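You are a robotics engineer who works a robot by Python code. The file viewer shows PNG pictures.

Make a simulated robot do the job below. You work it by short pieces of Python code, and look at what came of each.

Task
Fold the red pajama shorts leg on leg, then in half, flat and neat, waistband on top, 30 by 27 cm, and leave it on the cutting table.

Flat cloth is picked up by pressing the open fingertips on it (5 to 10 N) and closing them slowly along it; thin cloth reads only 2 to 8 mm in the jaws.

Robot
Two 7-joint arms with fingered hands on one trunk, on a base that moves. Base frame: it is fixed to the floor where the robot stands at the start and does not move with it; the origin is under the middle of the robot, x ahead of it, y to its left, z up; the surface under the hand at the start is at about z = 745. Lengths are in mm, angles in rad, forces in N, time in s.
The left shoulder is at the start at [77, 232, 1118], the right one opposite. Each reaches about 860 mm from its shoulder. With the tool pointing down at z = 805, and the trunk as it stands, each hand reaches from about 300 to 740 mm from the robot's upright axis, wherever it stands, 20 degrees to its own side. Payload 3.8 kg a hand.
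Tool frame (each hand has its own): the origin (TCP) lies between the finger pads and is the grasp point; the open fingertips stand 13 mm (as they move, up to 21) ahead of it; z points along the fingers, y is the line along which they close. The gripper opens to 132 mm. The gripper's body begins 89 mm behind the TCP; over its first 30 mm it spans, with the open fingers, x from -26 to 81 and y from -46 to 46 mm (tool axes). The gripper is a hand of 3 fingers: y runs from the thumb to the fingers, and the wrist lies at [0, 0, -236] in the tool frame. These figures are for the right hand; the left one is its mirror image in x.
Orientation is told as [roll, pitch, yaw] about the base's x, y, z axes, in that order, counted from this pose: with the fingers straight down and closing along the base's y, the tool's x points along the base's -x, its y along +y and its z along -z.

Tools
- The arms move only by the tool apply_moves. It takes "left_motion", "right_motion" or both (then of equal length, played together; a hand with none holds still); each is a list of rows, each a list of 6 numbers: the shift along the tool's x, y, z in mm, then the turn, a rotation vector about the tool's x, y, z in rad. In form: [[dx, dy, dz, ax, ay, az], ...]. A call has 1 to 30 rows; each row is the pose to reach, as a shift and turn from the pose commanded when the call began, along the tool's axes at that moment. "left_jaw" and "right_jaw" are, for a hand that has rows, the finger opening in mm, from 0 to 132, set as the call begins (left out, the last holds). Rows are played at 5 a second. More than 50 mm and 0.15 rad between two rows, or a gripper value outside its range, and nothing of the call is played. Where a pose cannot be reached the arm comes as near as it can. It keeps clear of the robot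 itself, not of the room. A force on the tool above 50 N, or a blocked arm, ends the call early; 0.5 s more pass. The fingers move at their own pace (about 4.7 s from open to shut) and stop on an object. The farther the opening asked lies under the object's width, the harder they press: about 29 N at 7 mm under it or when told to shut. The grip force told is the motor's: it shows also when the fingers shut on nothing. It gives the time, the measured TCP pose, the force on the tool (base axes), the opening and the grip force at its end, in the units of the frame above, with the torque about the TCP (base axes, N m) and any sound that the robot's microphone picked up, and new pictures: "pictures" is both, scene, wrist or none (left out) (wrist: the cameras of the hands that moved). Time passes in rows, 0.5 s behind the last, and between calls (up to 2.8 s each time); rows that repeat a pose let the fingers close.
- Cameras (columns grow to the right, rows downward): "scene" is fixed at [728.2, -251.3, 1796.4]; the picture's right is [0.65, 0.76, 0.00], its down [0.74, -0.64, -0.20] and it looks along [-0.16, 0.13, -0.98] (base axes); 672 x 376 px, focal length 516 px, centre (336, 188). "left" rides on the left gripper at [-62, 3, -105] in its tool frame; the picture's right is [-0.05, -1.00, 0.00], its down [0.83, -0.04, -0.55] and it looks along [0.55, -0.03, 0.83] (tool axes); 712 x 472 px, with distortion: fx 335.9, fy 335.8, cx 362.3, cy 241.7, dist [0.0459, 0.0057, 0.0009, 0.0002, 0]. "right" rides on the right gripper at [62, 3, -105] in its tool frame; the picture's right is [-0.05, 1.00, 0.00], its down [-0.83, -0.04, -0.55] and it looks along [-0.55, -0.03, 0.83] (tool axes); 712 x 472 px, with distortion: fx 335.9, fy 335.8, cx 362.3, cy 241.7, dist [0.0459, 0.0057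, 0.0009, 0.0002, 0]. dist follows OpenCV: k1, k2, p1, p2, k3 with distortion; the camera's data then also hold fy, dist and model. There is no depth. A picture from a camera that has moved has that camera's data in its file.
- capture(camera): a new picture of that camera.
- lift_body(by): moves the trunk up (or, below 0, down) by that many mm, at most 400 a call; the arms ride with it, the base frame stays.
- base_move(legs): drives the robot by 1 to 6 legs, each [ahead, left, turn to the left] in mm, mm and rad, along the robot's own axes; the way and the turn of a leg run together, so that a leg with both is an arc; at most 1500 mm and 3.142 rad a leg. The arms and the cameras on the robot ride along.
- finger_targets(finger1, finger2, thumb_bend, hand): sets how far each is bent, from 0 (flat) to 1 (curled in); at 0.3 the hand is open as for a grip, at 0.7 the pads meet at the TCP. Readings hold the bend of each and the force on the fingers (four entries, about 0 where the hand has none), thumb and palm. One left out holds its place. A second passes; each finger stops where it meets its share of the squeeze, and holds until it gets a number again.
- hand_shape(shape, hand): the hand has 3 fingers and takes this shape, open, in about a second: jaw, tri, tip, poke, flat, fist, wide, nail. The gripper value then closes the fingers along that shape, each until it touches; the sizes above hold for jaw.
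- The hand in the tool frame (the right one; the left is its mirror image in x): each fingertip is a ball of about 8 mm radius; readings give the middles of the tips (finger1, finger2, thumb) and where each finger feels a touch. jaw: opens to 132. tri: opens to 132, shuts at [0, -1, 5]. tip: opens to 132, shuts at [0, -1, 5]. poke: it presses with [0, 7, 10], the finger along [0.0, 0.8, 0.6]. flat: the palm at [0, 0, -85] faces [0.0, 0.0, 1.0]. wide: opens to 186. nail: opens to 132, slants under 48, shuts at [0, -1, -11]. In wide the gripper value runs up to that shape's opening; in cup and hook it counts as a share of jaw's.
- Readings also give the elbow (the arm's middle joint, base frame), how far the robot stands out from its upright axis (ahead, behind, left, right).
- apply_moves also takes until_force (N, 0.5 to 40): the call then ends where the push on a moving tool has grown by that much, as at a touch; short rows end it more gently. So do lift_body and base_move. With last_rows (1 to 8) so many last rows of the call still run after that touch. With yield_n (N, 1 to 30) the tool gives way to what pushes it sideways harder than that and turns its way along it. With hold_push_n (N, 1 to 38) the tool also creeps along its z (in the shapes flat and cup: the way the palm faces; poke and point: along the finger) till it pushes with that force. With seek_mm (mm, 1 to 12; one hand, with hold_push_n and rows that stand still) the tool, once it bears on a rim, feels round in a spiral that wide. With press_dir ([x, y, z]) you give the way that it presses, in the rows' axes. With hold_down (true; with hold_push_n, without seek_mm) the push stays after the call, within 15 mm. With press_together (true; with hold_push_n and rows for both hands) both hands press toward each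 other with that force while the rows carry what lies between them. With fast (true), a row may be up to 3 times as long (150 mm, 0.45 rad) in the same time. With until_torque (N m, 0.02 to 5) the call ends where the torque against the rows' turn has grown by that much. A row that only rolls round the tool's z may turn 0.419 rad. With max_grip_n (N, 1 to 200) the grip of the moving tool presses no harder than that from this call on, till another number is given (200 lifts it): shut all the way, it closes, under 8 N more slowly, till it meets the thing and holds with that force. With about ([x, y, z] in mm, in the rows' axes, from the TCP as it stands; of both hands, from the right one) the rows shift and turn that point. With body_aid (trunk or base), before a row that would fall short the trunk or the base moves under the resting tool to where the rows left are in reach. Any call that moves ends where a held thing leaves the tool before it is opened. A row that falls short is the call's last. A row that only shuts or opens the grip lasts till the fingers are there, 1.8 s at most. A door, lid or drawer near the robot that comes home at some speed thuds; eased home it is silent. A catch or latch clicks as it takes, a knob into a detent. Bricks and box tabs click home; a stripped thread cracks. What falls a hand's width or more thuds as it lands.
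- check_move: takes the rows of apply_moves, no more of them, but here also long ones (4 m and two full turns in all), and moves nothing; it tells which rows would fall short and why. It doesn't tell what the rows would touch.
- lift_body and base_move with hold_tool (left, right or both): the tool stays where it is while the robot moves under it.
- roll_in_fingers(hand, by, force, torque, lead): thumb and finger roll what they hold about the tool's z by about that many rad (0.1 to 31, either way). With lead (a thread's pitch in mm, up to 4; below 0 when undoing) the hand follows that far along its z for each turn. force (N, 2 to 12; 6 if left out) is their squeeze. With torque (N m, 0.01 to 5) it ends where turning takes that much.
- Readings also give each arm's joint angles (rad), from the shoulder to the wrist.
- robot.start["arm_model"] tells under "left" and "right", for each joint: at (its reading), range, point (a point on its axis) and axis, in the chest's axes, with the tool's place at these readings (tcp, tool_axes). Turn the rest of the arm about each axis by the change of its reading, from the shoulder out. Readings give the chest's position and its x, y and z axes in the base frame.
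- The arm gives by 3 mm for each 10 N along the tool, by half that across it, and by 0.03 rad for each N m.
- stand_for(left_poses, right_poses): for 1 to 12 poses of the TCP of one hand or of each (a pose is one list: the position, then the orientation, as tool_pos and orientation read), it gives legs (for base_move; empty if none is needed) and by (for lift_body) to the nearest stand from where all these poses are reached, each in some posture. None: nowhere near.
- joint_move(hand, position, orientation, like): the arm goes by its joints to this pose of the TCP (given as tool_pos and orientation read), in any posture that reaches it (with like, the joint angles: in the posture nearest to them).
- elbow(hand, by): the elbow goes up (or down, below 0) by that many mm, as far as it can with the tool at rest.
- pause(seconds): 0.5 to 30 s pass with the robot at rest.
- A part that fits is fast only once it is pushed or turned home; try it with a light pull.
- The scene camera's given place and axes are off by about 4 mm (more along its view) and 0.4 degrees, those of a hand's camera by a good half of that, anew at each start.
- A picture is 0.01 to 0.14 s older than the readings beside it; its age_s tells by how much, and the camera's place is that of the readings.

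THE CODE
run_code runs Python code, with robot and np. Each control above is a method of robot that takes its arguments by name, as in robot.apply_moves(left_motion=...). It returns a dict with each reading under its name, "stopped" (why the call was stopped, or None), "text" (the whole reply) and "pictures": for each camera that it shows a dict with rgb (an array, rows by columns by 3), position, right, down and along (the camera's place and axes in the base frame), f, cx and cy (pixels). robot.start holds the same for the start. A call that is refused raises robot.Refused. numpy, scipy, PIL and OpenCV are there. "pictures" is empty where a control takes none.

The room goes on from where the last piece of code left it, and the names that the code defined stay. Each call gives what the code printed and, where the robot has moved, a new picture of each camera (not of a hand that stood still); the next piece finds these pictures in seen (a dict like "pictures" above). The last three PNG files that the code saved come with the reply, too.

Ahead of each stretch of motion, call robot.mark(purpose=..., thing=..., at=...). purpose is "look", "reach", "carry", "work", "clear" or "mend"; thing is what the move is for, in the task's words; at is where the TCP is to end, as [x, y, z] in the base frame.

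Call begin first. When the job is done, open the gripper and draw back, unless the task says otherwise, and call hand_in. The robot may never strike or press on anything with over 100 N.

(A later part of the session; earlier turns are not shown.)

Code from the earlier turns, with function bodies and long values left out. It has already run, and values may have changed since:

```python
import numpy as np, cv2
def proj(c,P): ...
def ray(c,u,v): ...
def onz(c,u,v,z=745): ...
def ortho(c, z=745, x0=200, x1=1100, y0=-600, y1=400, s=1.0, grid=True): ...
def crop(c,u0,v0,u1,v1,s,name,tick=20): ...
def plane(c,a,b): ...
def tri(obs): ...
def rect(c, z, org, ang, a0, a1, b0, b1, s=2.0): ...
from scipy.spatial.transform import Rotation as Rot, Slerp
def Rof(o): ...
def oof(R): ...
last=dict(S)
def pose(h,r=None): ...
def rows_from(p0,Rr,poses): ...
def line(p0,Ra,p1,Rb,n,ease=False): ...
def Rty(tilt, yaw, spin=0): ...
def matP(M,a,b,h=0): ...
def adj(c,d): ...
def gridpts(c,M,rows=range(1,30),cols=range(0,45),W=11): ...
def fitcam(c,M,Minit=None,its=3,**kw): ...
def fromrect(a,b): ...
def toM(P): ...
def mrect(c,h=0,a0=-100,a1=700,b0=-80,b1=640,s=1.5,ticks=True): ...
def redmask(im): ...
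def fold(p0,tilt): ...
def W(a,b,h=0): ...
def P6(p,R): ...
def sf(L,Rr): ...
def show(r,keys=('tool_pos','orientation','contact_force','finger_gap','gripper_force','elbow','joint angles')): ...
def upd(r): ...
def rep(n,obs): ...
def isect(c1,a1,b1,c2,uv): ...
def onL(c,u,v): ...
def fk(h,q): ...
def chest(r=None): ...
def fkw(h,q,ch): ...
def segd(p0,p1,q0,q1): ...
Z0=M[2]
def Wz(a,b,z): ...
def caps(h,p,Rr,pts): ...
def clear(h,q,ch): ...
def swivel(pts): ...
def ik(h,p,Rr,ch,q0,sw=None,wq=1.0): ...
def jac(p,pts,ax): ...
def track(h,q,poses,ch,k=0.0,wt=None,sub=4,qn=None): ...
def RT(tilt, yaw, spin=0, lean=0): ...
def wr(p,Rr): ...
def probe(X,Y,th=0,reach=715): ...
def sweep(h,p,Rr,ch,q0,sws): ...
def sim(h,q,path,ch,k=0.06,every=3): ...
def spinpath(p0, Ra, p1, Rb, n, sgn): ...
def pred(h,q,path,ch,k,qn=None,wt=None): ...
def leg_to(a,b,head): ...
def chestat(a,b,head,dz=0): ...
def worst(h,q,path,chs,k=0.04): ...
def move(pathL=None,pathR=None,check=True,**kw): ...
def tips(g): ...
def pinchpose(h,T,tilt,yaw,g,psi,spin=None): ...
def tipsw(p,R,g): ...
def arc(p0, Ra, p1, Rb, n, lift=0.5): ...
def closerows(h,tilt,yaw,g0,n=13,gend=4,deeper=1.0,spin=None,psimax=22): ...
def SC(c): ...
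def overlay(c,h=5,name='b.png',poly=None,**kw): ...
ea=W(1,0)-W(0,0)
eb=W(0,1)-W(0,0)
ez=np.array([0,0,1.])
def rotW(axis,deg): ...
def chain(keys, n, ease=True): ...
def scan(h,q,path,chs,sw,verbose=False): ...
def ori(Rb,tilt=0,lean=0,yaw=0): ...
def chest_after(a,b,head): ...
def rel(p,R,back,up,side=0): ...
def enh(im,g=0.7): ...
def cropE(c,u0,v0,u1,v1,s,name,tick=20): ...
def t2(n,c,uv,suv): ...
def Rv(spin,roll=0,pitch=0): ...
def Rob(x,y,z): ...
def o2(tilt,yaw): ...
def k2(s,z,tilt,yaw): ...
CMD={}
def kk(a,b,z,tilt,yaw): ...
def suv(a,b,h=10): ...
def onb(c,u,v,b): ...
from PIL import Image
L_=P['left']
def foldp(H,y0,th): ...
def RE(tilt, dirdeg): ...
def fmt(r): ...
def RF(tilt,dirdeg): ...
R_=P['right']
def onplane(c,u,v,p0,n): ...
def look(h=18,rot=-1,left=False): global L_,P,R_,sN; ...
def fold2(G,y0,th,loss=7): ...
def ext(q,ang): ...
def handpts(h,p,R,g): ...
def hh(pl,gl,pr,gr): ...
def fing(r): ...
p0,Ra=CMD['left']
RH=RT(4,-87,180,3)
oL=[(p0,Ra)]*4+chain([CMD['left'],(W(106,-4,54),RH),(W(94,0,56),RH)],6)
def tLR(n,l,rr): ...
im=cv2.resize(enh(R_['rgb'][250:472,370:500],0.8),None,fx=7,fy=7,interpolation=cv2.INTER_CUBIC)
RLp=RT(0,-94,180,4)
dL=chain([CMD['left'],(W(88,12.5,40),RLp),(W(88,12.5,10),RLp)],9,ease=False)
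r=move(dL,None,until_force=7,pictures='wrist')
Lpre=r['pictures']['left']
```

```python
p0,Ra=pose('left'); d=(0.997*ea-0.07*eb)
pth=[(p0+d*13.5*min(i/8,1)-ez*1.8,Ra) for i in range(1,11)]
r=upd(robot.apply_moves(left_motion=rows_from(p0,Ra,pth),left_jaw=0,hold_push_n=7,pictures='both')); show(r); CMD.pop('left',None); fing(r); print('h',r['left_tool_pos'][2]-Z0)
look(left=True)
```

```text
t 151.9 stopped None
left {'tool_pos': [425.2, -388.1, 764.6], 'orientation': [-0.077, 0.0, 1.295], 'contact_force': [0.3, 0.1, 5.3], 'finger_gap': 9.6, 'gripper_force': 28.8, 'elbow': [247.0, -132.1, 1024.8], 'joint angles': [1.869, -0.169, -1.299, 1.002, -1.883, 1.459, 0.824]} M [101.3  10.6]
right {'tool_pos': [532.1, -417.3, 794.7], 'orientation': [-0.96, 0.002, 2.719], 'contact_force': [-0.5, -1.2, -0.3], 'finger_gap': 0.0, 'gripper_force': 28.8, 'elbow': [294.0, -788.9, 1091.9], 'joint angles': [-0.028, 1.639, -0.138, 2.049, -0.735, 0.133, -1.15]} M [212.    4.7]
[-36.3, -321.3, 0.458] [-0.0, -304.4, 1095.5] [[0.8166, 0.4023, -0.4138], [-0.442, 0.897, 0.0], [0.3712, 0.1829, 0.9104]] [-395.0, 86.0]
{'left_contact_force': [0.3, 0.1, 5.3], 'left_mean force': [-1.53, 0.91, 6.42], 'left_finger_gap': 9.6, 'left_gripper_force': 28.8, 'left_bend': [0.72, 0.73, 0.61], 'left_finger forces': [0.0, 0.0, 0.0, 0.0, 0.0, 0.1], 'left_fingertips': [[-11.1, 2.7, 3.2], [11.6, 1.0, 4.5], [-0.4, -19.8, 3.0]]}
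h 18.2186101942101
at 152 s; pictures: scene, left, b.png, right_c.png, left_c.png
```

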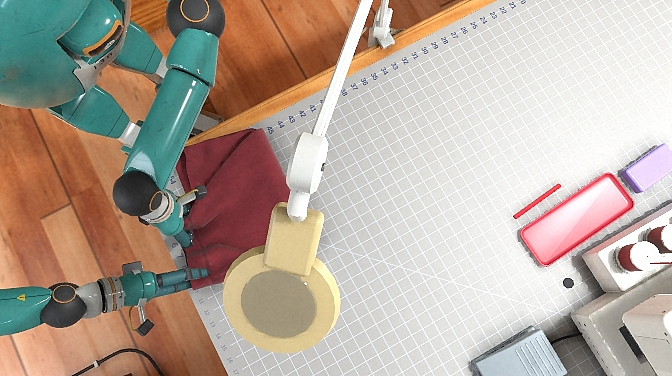

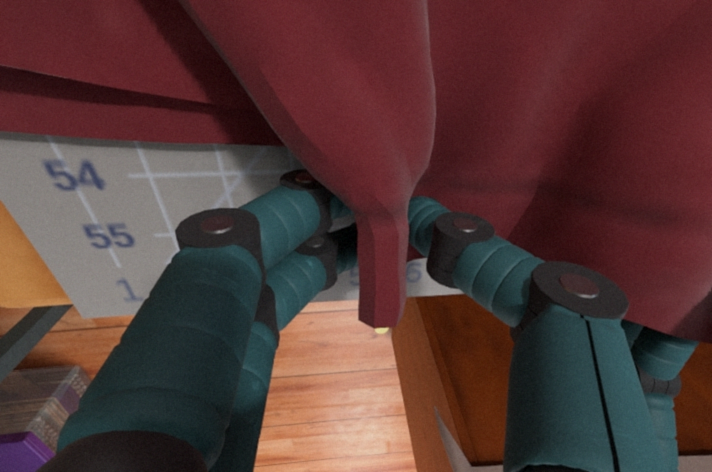

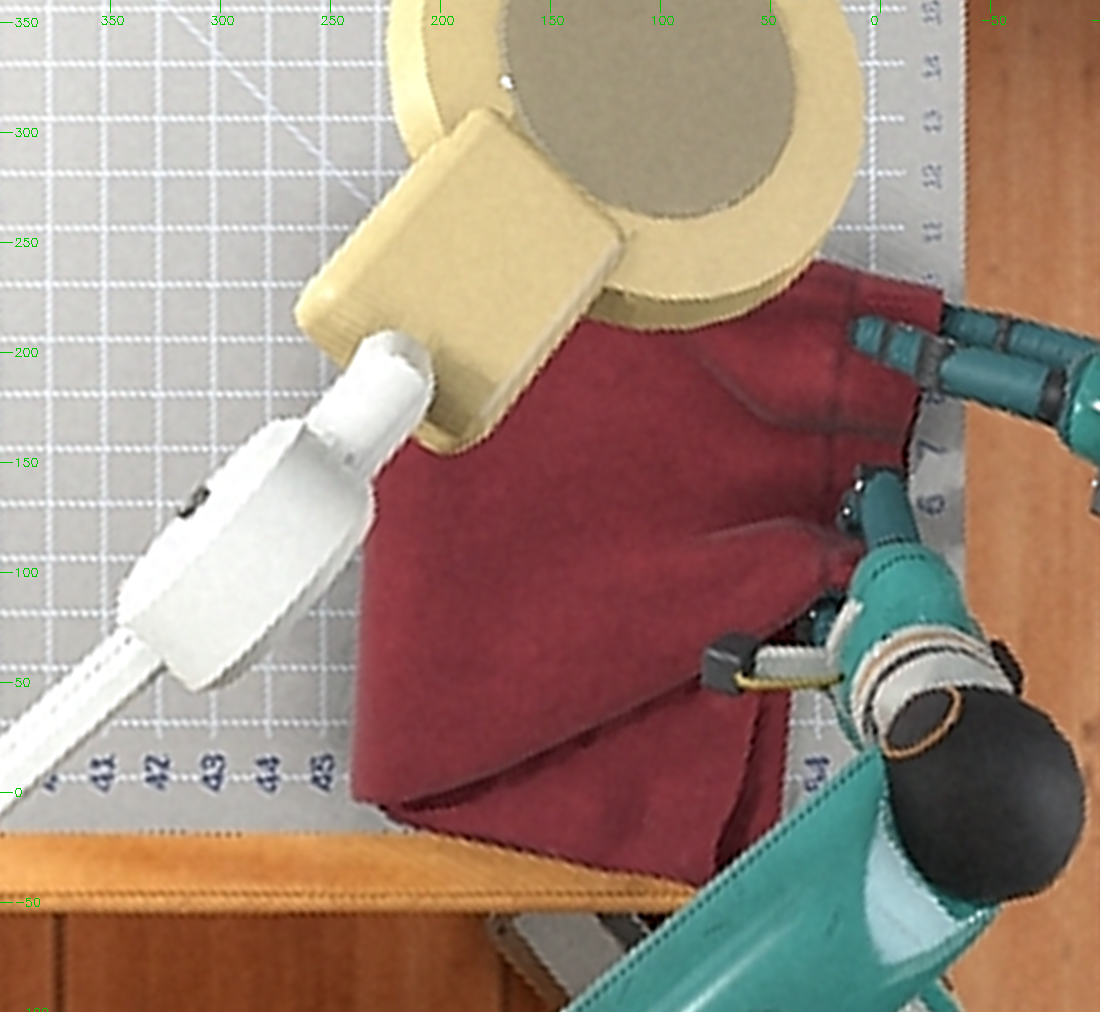

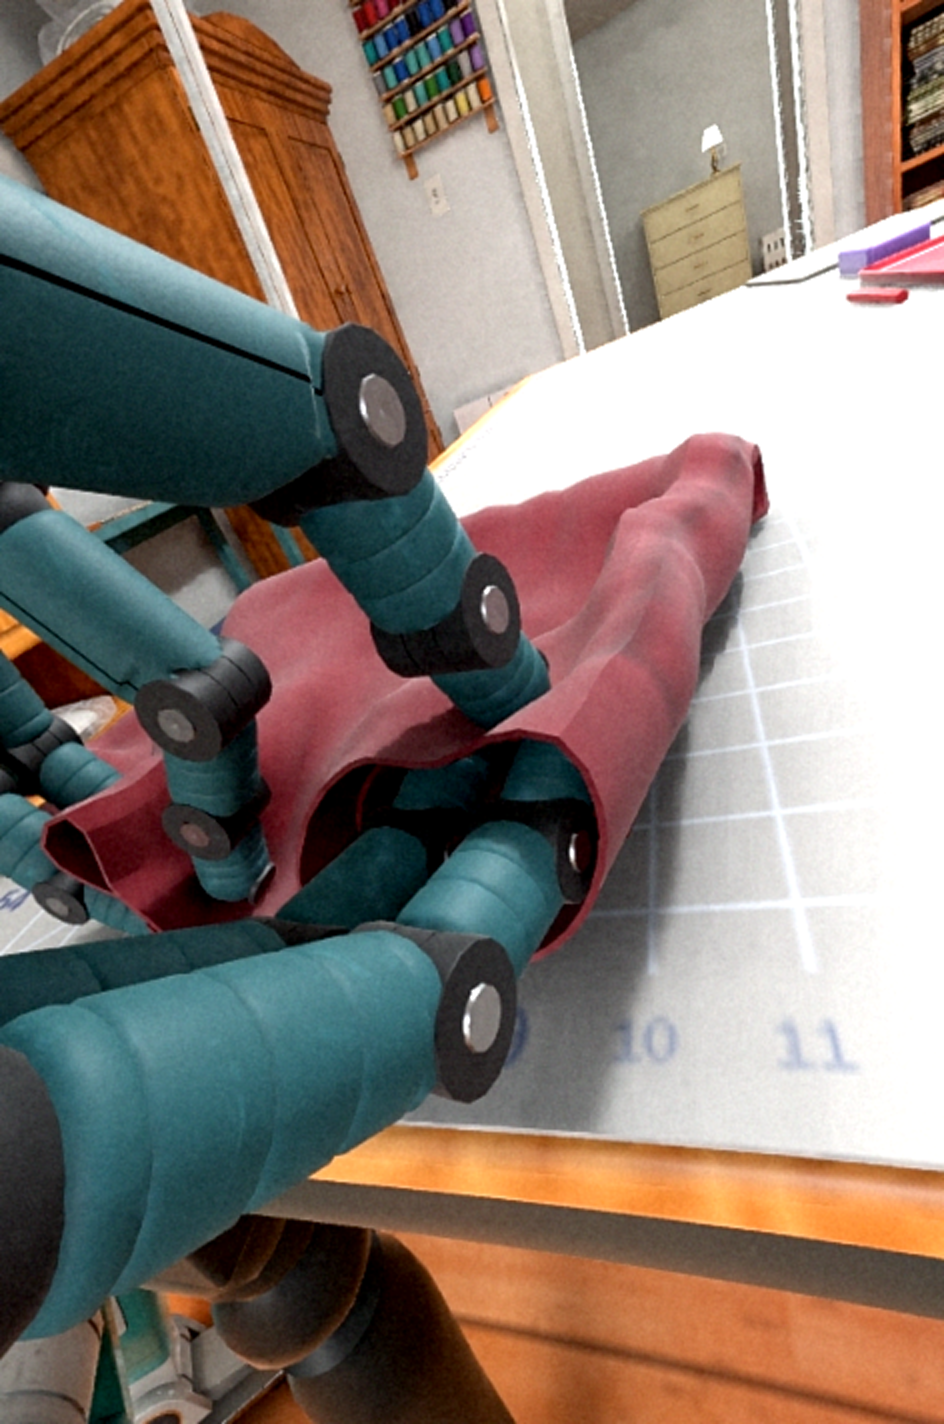

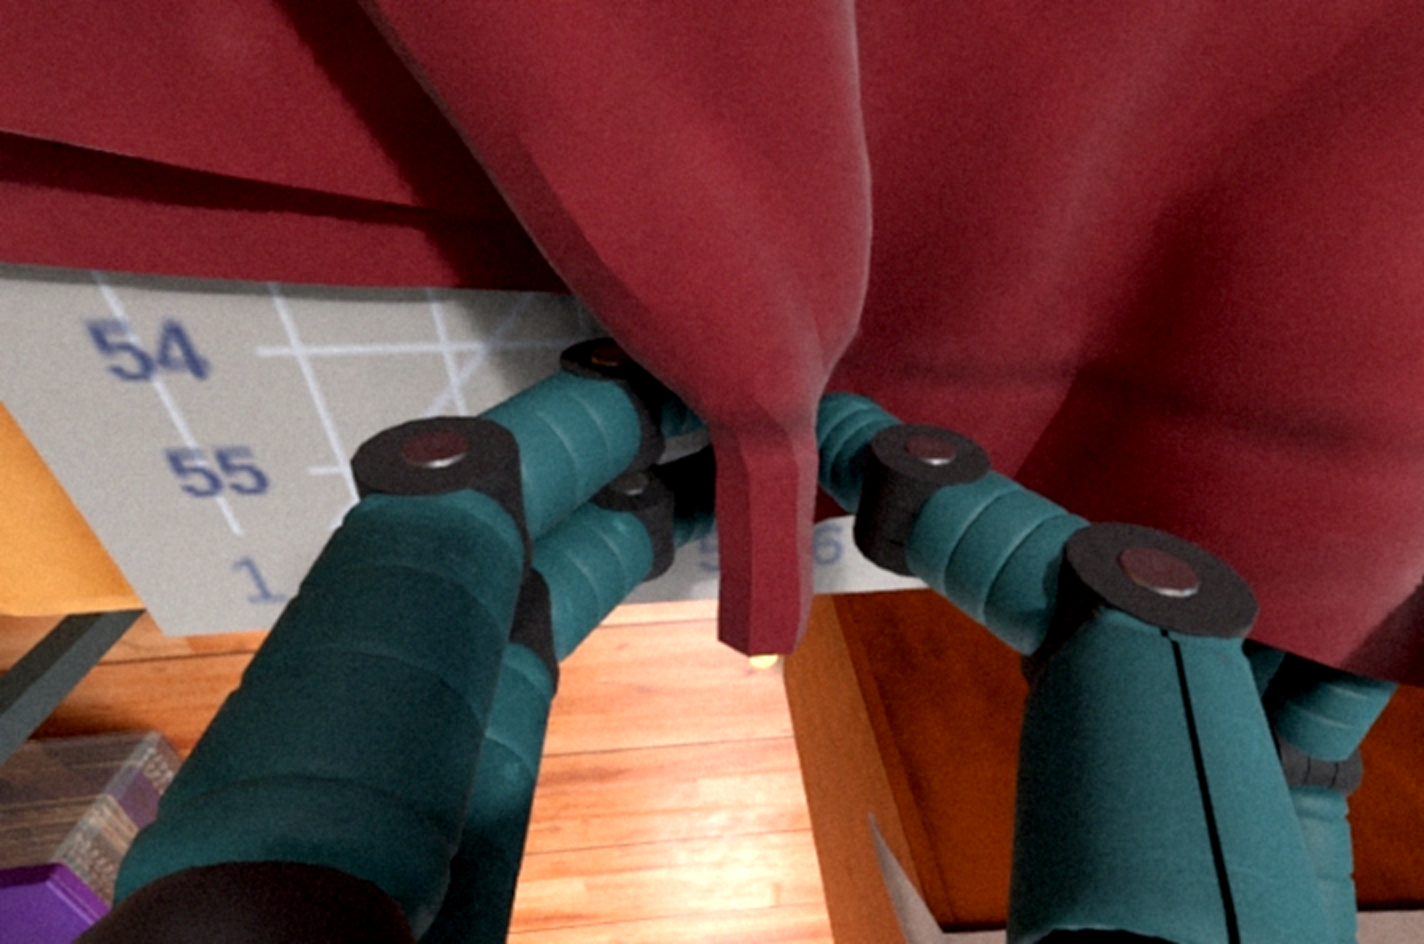

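```python
im=cv2.resize(enh(R_['rgb'][300:472,370:490],0.7),None,fx=8,fy=8,interpolation=cv2.INTER_CUBIC); Image.fromarray(np.ascontiguousarray(np.rot90(im,-1))).save('z.png')
pl0=pose('left'); CMD['left']=(pl0[0]-[0,0,1.5],pl0[1])
Rtop=RT(4,-98,180,42); Rm=Slerp([0,1],Rot.from_matrix([pl0[1],Rtop])); RM=lambda s:Rm(s).as_matrix()
NU=22
upL=chain([CMD['left'],(W(100,18,42),RM(0.08)),(W(101,62,102),RM(0.35)),(W(117,175,208),RM(0.85)),(W(131,246,205),Rtop)],NU)
upR=chain([CMD['right'],(W(212,14,62),RF(55,78)),(W(217,55,112),RF(58,77)),(W(238,158,208),RF(66,75)),(W(251,218,198),RF(70,74))],NU)
cp=np.array([0,-9,3.])
print([round(np.linalg.norm(a[0]+a[1]@cp-b[0])) for a,b in zip(upL,upR)]); print([hh(a,10,b,0)[0] for a,b in zip(upL,upR)])
ch=chest()
for s_ in(55,75,85): print(s_,fmt(scan('left',last['left_joint angles'],upL,[ch]*NU,s_)))
for s_ in(-130,-110,-90): print(s_,fmt(scan('right',last['right_joint angles'],upR,[ch]*NU,s_)))
print(robot.check_move(left_motion=rows_from(*CMD['left'],upL),right_motion=rows_from(*CMD['right'],upR))['text'])
```

```text
[107, 106, 107, 107, 107, 108, 108, 109, 109, 110, 110, 111, 111, 112, 112, 113, 114, 114, 114, 114, 115, 115]
[40, 43, 46, 50, 54, 58, 60, 61, 64, 66, 69, 72, 76, 77, 78, 79, 80, 81, 82, 83, 84, 85]
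55 ([1.52, 0.51, -0.69, 1.82, -2.21, 1.44, 0.49], (108, 'fore', 'lamparm'), np.float64(0.0), 189)
75 ([1.72, 0.69, -0.98, 1.83, -2.06, 1.19, 0.65], (106, 'fore', 'post'), np.float64(0.0), 211)
85 ([1.84, 0.76, -1.15, 1.83, -1.99, 1.06, 0.72], (104, 'fore', 'post'), np.float64(0.0), 211)
-130 ([2.34, 1.42, -2.38, 2.0, -0.88, -0.41, -0.42], (106, 'cam', 'head'), np.float64(2.0), 229)
-110 ([1.42, 1.52, -1.2, 2.01, -2.83, 0.24, 1.28], (106, 'cam', 'head'), np.float64(0.3), 229)
-90 ([1.09, 1.41, -0.76, 2.0, -2.37, 0.34, 0.7], (106, 'cam', 'head'), np.float64(0.0), 229)
every row is in reach
left fingertips at the last pose, as now bent (base frame): [[512.0, -154.0, 946.0], [504.0, -177.0, 948.0], [522.0, -171.0, 962.0]]
right fingertips at the last pose, as now bent (base frame): [[628.0, -220.0, 938.0], [606.0, -210.0, 936.0], [618.0, -212.0, 949.0]]
at 152 s; pictures: scene, z.png
```

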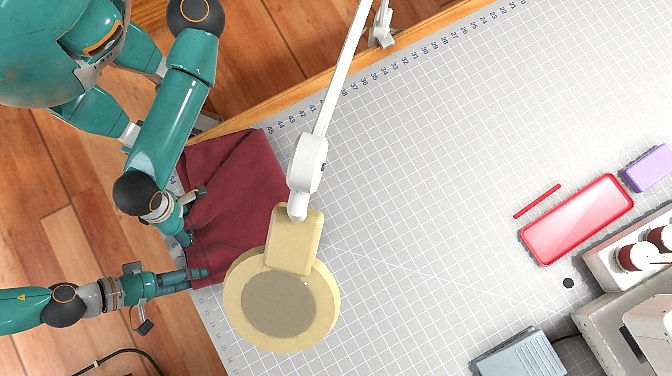

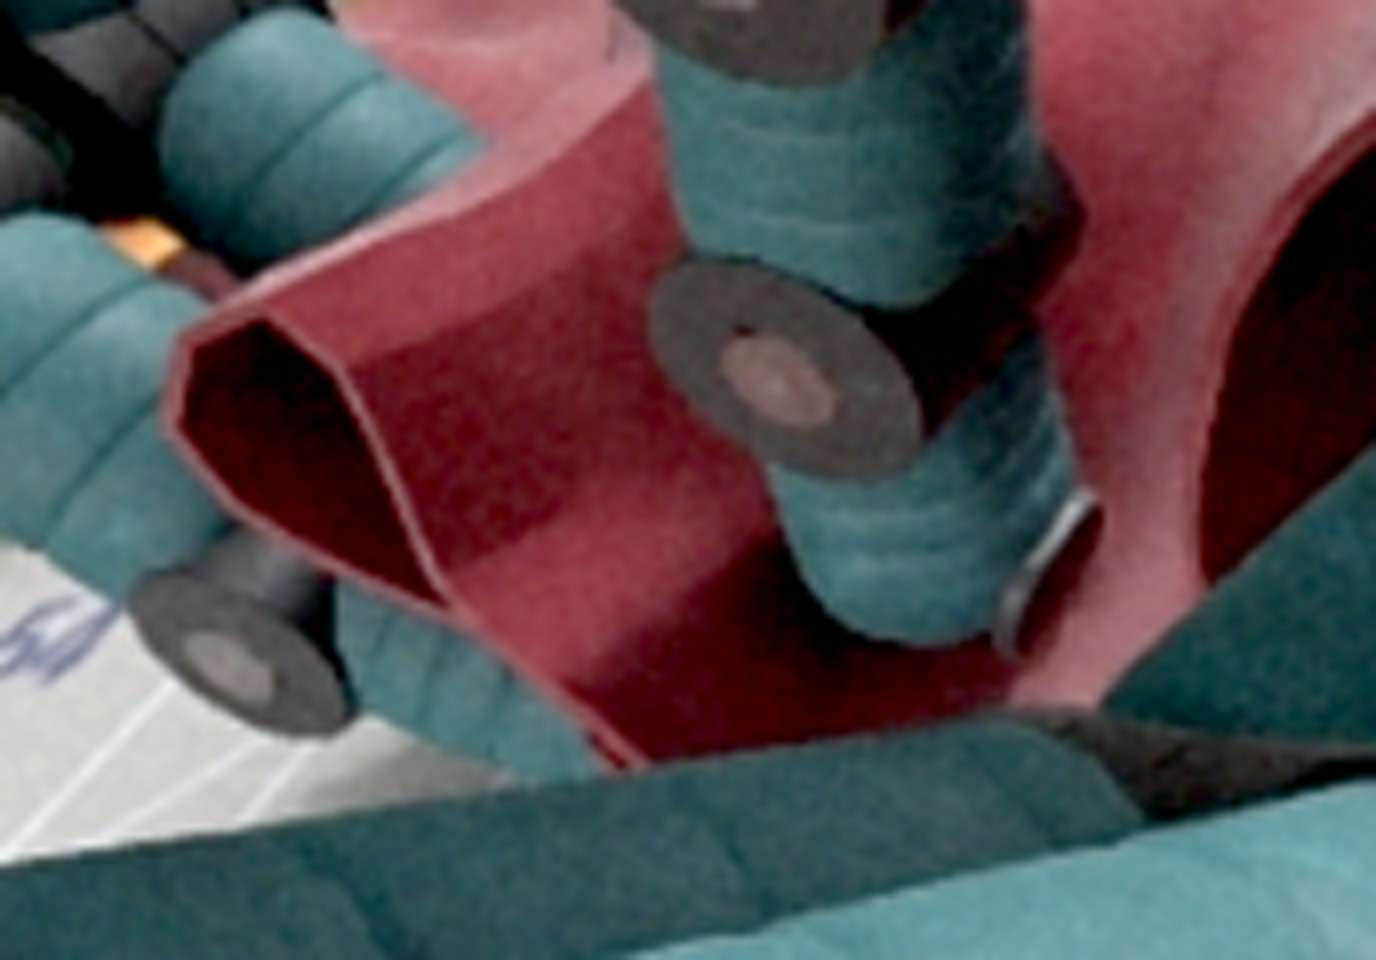

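```python
u1L=chain([CMD['left'],(W(100,18,42),RM(0.08)),(W(101,52,88),RM(0.3))],7)
u1R=chain([CMD['right'],(W(212,14,62),RF(55,78)),(W(216,46,100),RF(57,77))],7)
robot.mark(purpose='work',thing='red pajama shorts',at=W(131,246,205).round().tolist())
r=move(u1L,u1R,pictures='both'); fing(r)
look(left=True)
```

```text
t 154.6 stopped None
left {'tool_pos': [433.7, -347.5, 834.1], 'orientation': [-0.268, 0.024, 1.258], 'contact_force': [0.0, 0.1, -0.7], 'finger_gap': 9.0, 'gripper_force': 29.0, 'elbow': [256.9, -49.0, 1050.8], 'joint angles': [1.894, 0.101, -1.246, 1.438, -1.953, 1.449, 0.956]} M [101.   52.1]
right {'tool_pos': [544.7, -379.3, 847.0], 'orientation': [-0.995, 0.001, 2.705], 'contact_force': [-0.7, -1.3, -0.7], 'finger_gap': 0.0, 'gripper_force': 28.8, 'elbow': [318.8, -768.0, 1135.0], 'joint angles': [0.171, 1.796, -0.264, 2.122, -0.675, 0.04, -1.026]} M [216.2  44.5]
[-36.4, -321.2, 0.458] [0.1, -304.3, 1095.5] [[0.8166, 0.4023, -0.414], [-0.442, 0.897, -0.0001], [0.3713, 0.183, 0.9103]] [-395.0, 86.0]
left swivel 80 elbowM [-135.  306.] (162, 'upper', 'post')
right swivel -117 elbowM [  78. -383.] (227, 'hand', 'head')
{'left_contact_force': [0.0, 0.1, -0.7], 'left_finger_gap': 9.0, 'left_gripper_force': 29.0, 'left_bend': [0.73, 0.73, 0.62], 'left_finger forces': [0.0, 0.0, 0.2, 0.0, 0.0, 0.0], 'left_fingertips': [[-11.6, 1.1, 3.4], [11.6, 1.0, 4.5], [-0.4, -19.8, 3.0]]}
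at 155 s; pictures: scene, right, left, b.png, right_c.png, left_c.png
```

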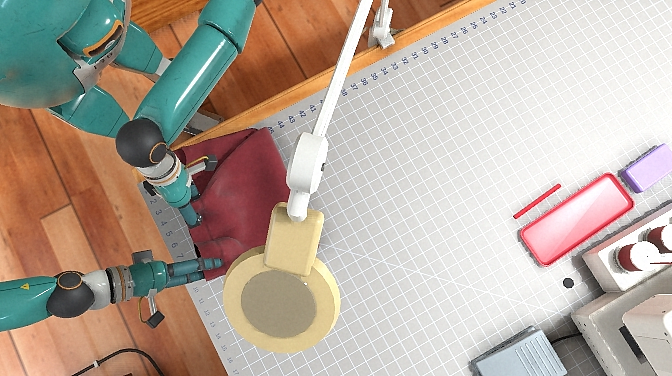

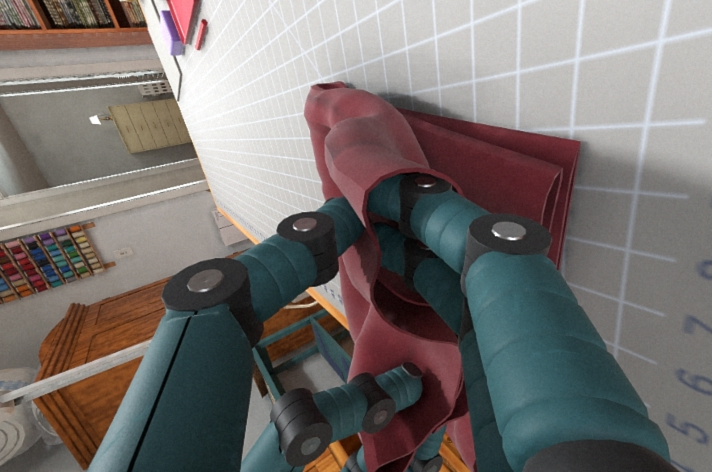

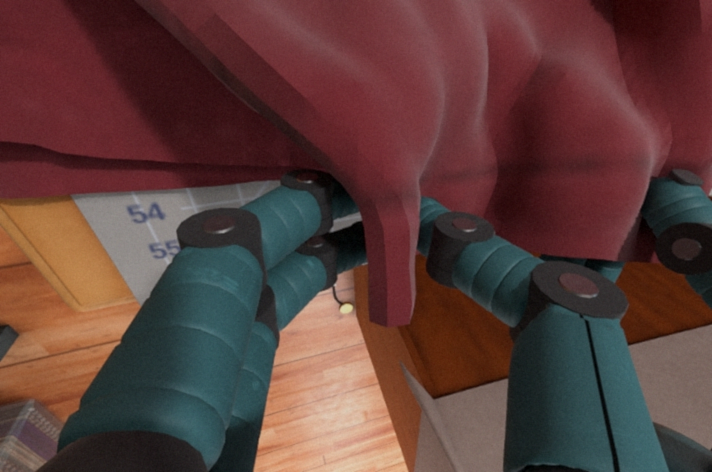

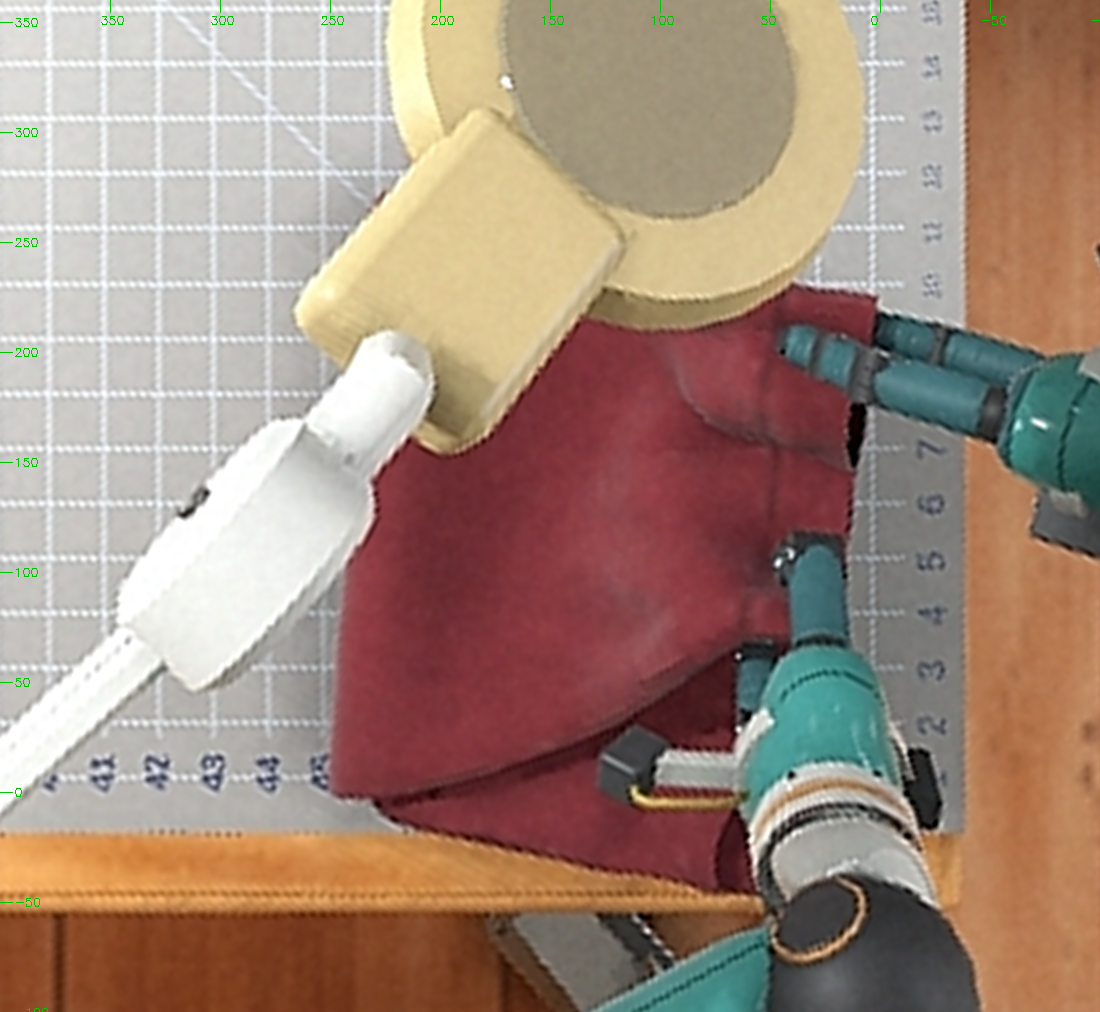

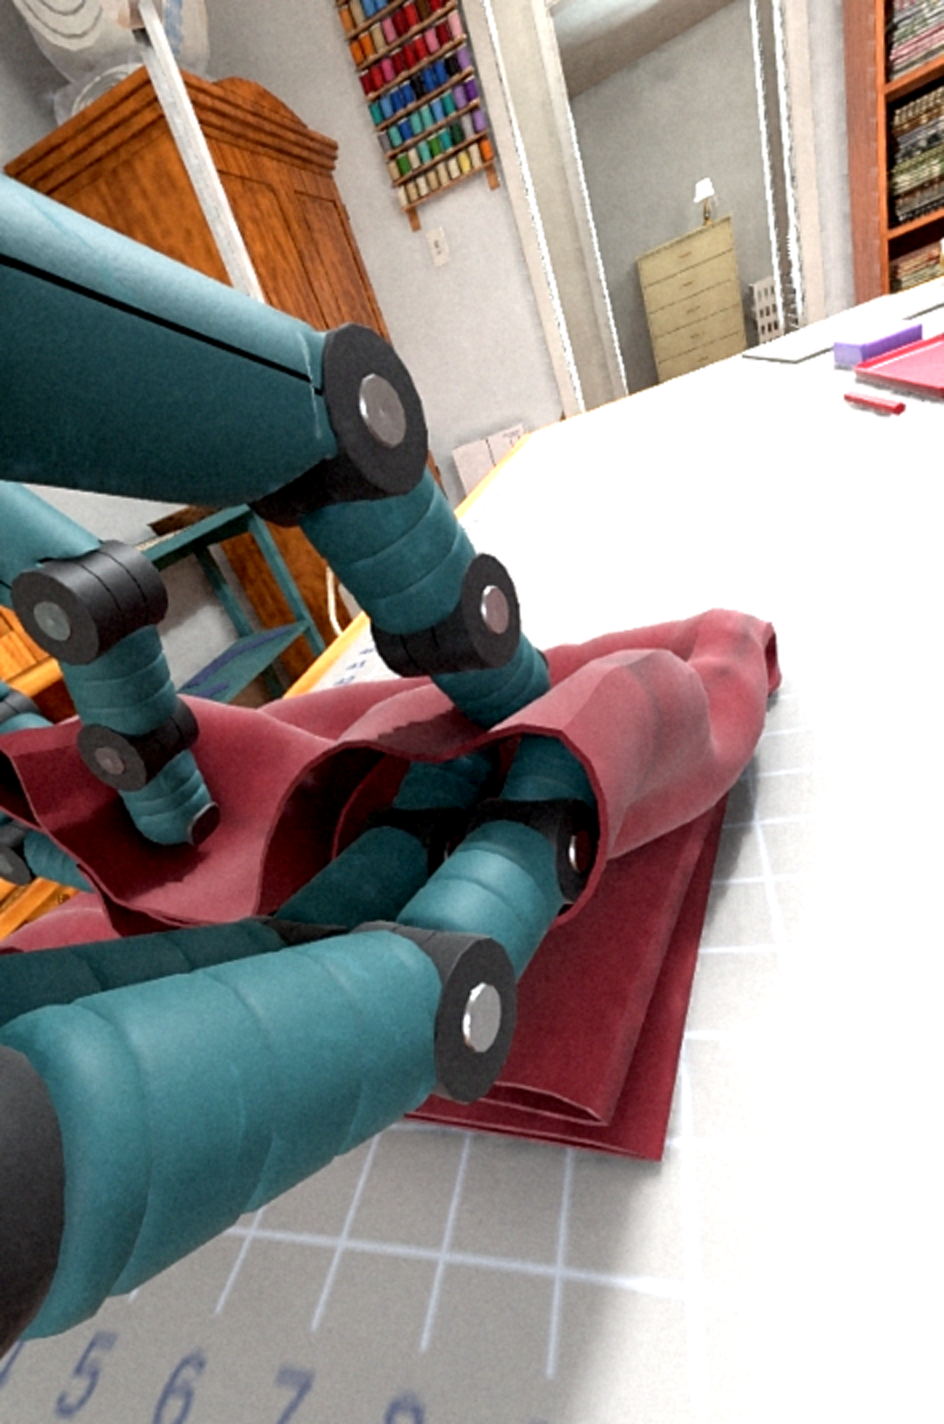

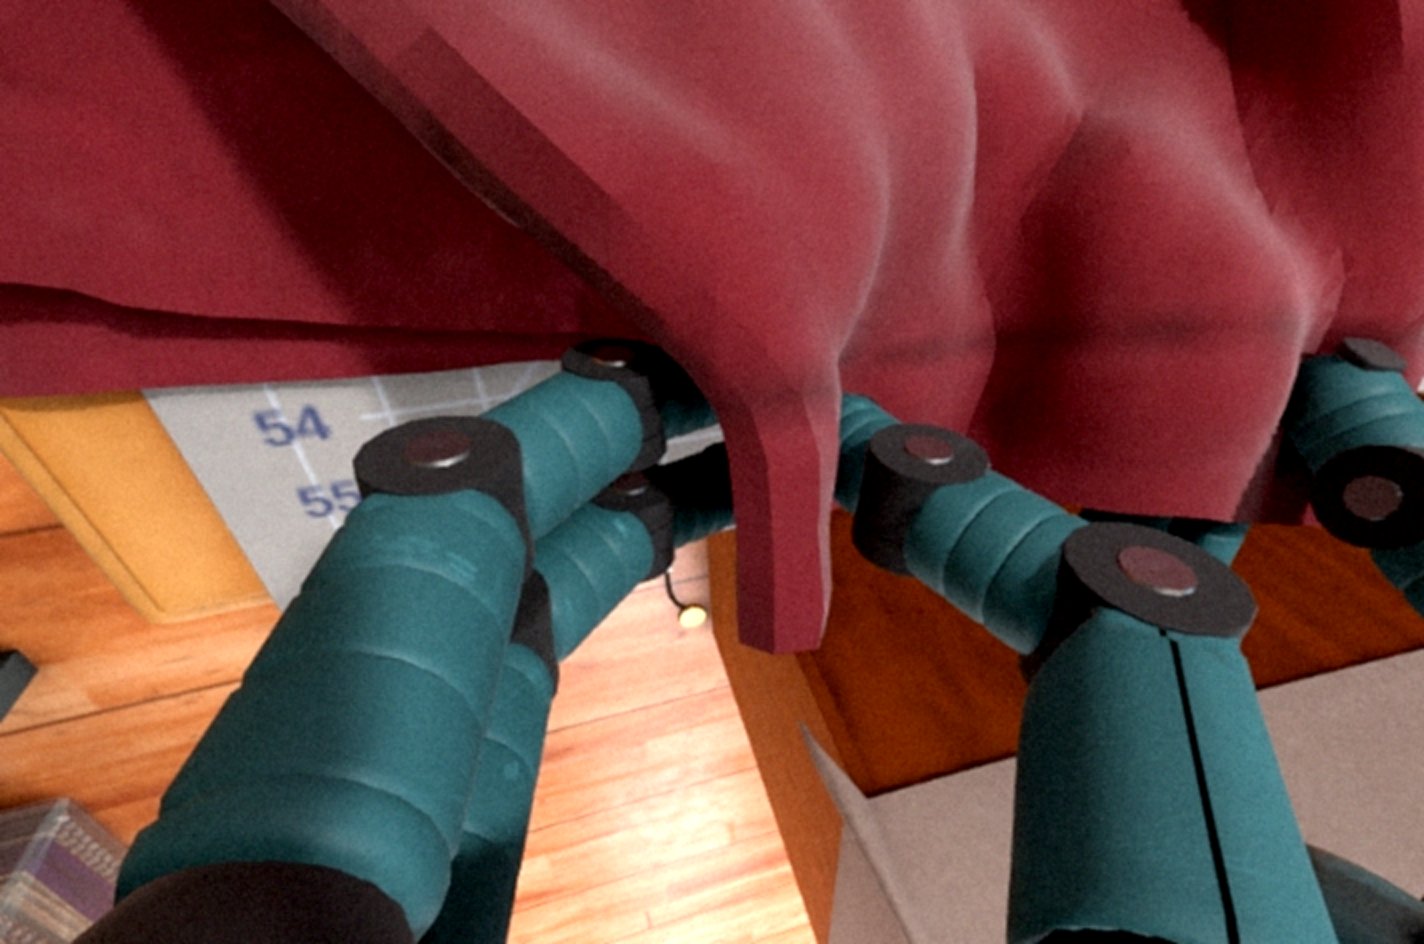

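```python
NU=17
upL=chain([CMD['left'],(W(108,112,158),RM(0.6)),(W(118,180,208),RM(0.85)),(W(131,246,205),Rtop)],NU)
upR=chain([CMD['right'],(W(227,102,163),RF(62,76)),(W(239,162,208),RF(66,75)),(W(251,218,198),RF(70,74))],NU)
print([round(np.linalg.norm(a[0]+a[1]@cp-b[0])) for a,b in zip(upL,upR)])
r=move(upL,upR,pictures='both'); fing(r)
look(left=True)
```

```text
[107, 107, 108, 108, 109, 109, 110, 111, 112, 112, 113, 113, 114, 114, 114, 115, 115]
t 158.4 stopped None
left {'tool_pos': [506.4, -164.4, 950.2], 'orientation': [-0.726, 0.051, 1.166], 'contact_force': [0.1, -0.1, -1.5], 'finger_gap': 9.0, 'gripper_force': 28.8, 'elbow': [183.1, 134.1, 1063.9], 'joint angles': [1.744, 0.696, -1.018, 1.81, -2.035, 1.164, 0.651]} M [133.2 246.4]
right {'tool_pos': [615.7, -218.2, 944.6], 'orientation': [-1.223, 0.004, 2.647], 'contact_force': [-1.0, -1.1, -0.3], 'finger_gap': 0.0, 'gripper_force': 28.7, 'elbow': [412.8, -673.9, 1137.0], 'joint angles': [1.669, 1.539, -1.517, 2.016, -0.136, -0.232, -1.365]} M [251.5 217. ]
[-36.4, -321.2, 0.458] [0.0, -304.4, 1096.6] [[0.8173, 0.4027, -0.4121], [-0.442, 0.897, 0.0001], [0.3697, 0.1821, 0.9111]] [-395.0, 86.0]
left swivel 77 elbowM [-246.  470.] (104, 'fore', 'post')
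right swivel -109 elbowM [ 150. -271.] (111, 'hand', 'head')
{'left_contact_force': [0.1, -0.1, -1.5], 'left_finger_gap': 9.0, 'left_gripper_force': 28.8, 'left_bend': [0.73, 0.74, 0.62], 'left_finger forces': [0.0, 0.0, 0.0, 0.0, 0.0, 0.0], 'left_fingertips': [[-11.6, 1.1, 3.4], [11.4, -1.0, 4.1], [-0.4, -19.8, 3.0]]}
at 158 s; pictures: scene, right, left, b.png, right_c.png, left_c.png
```

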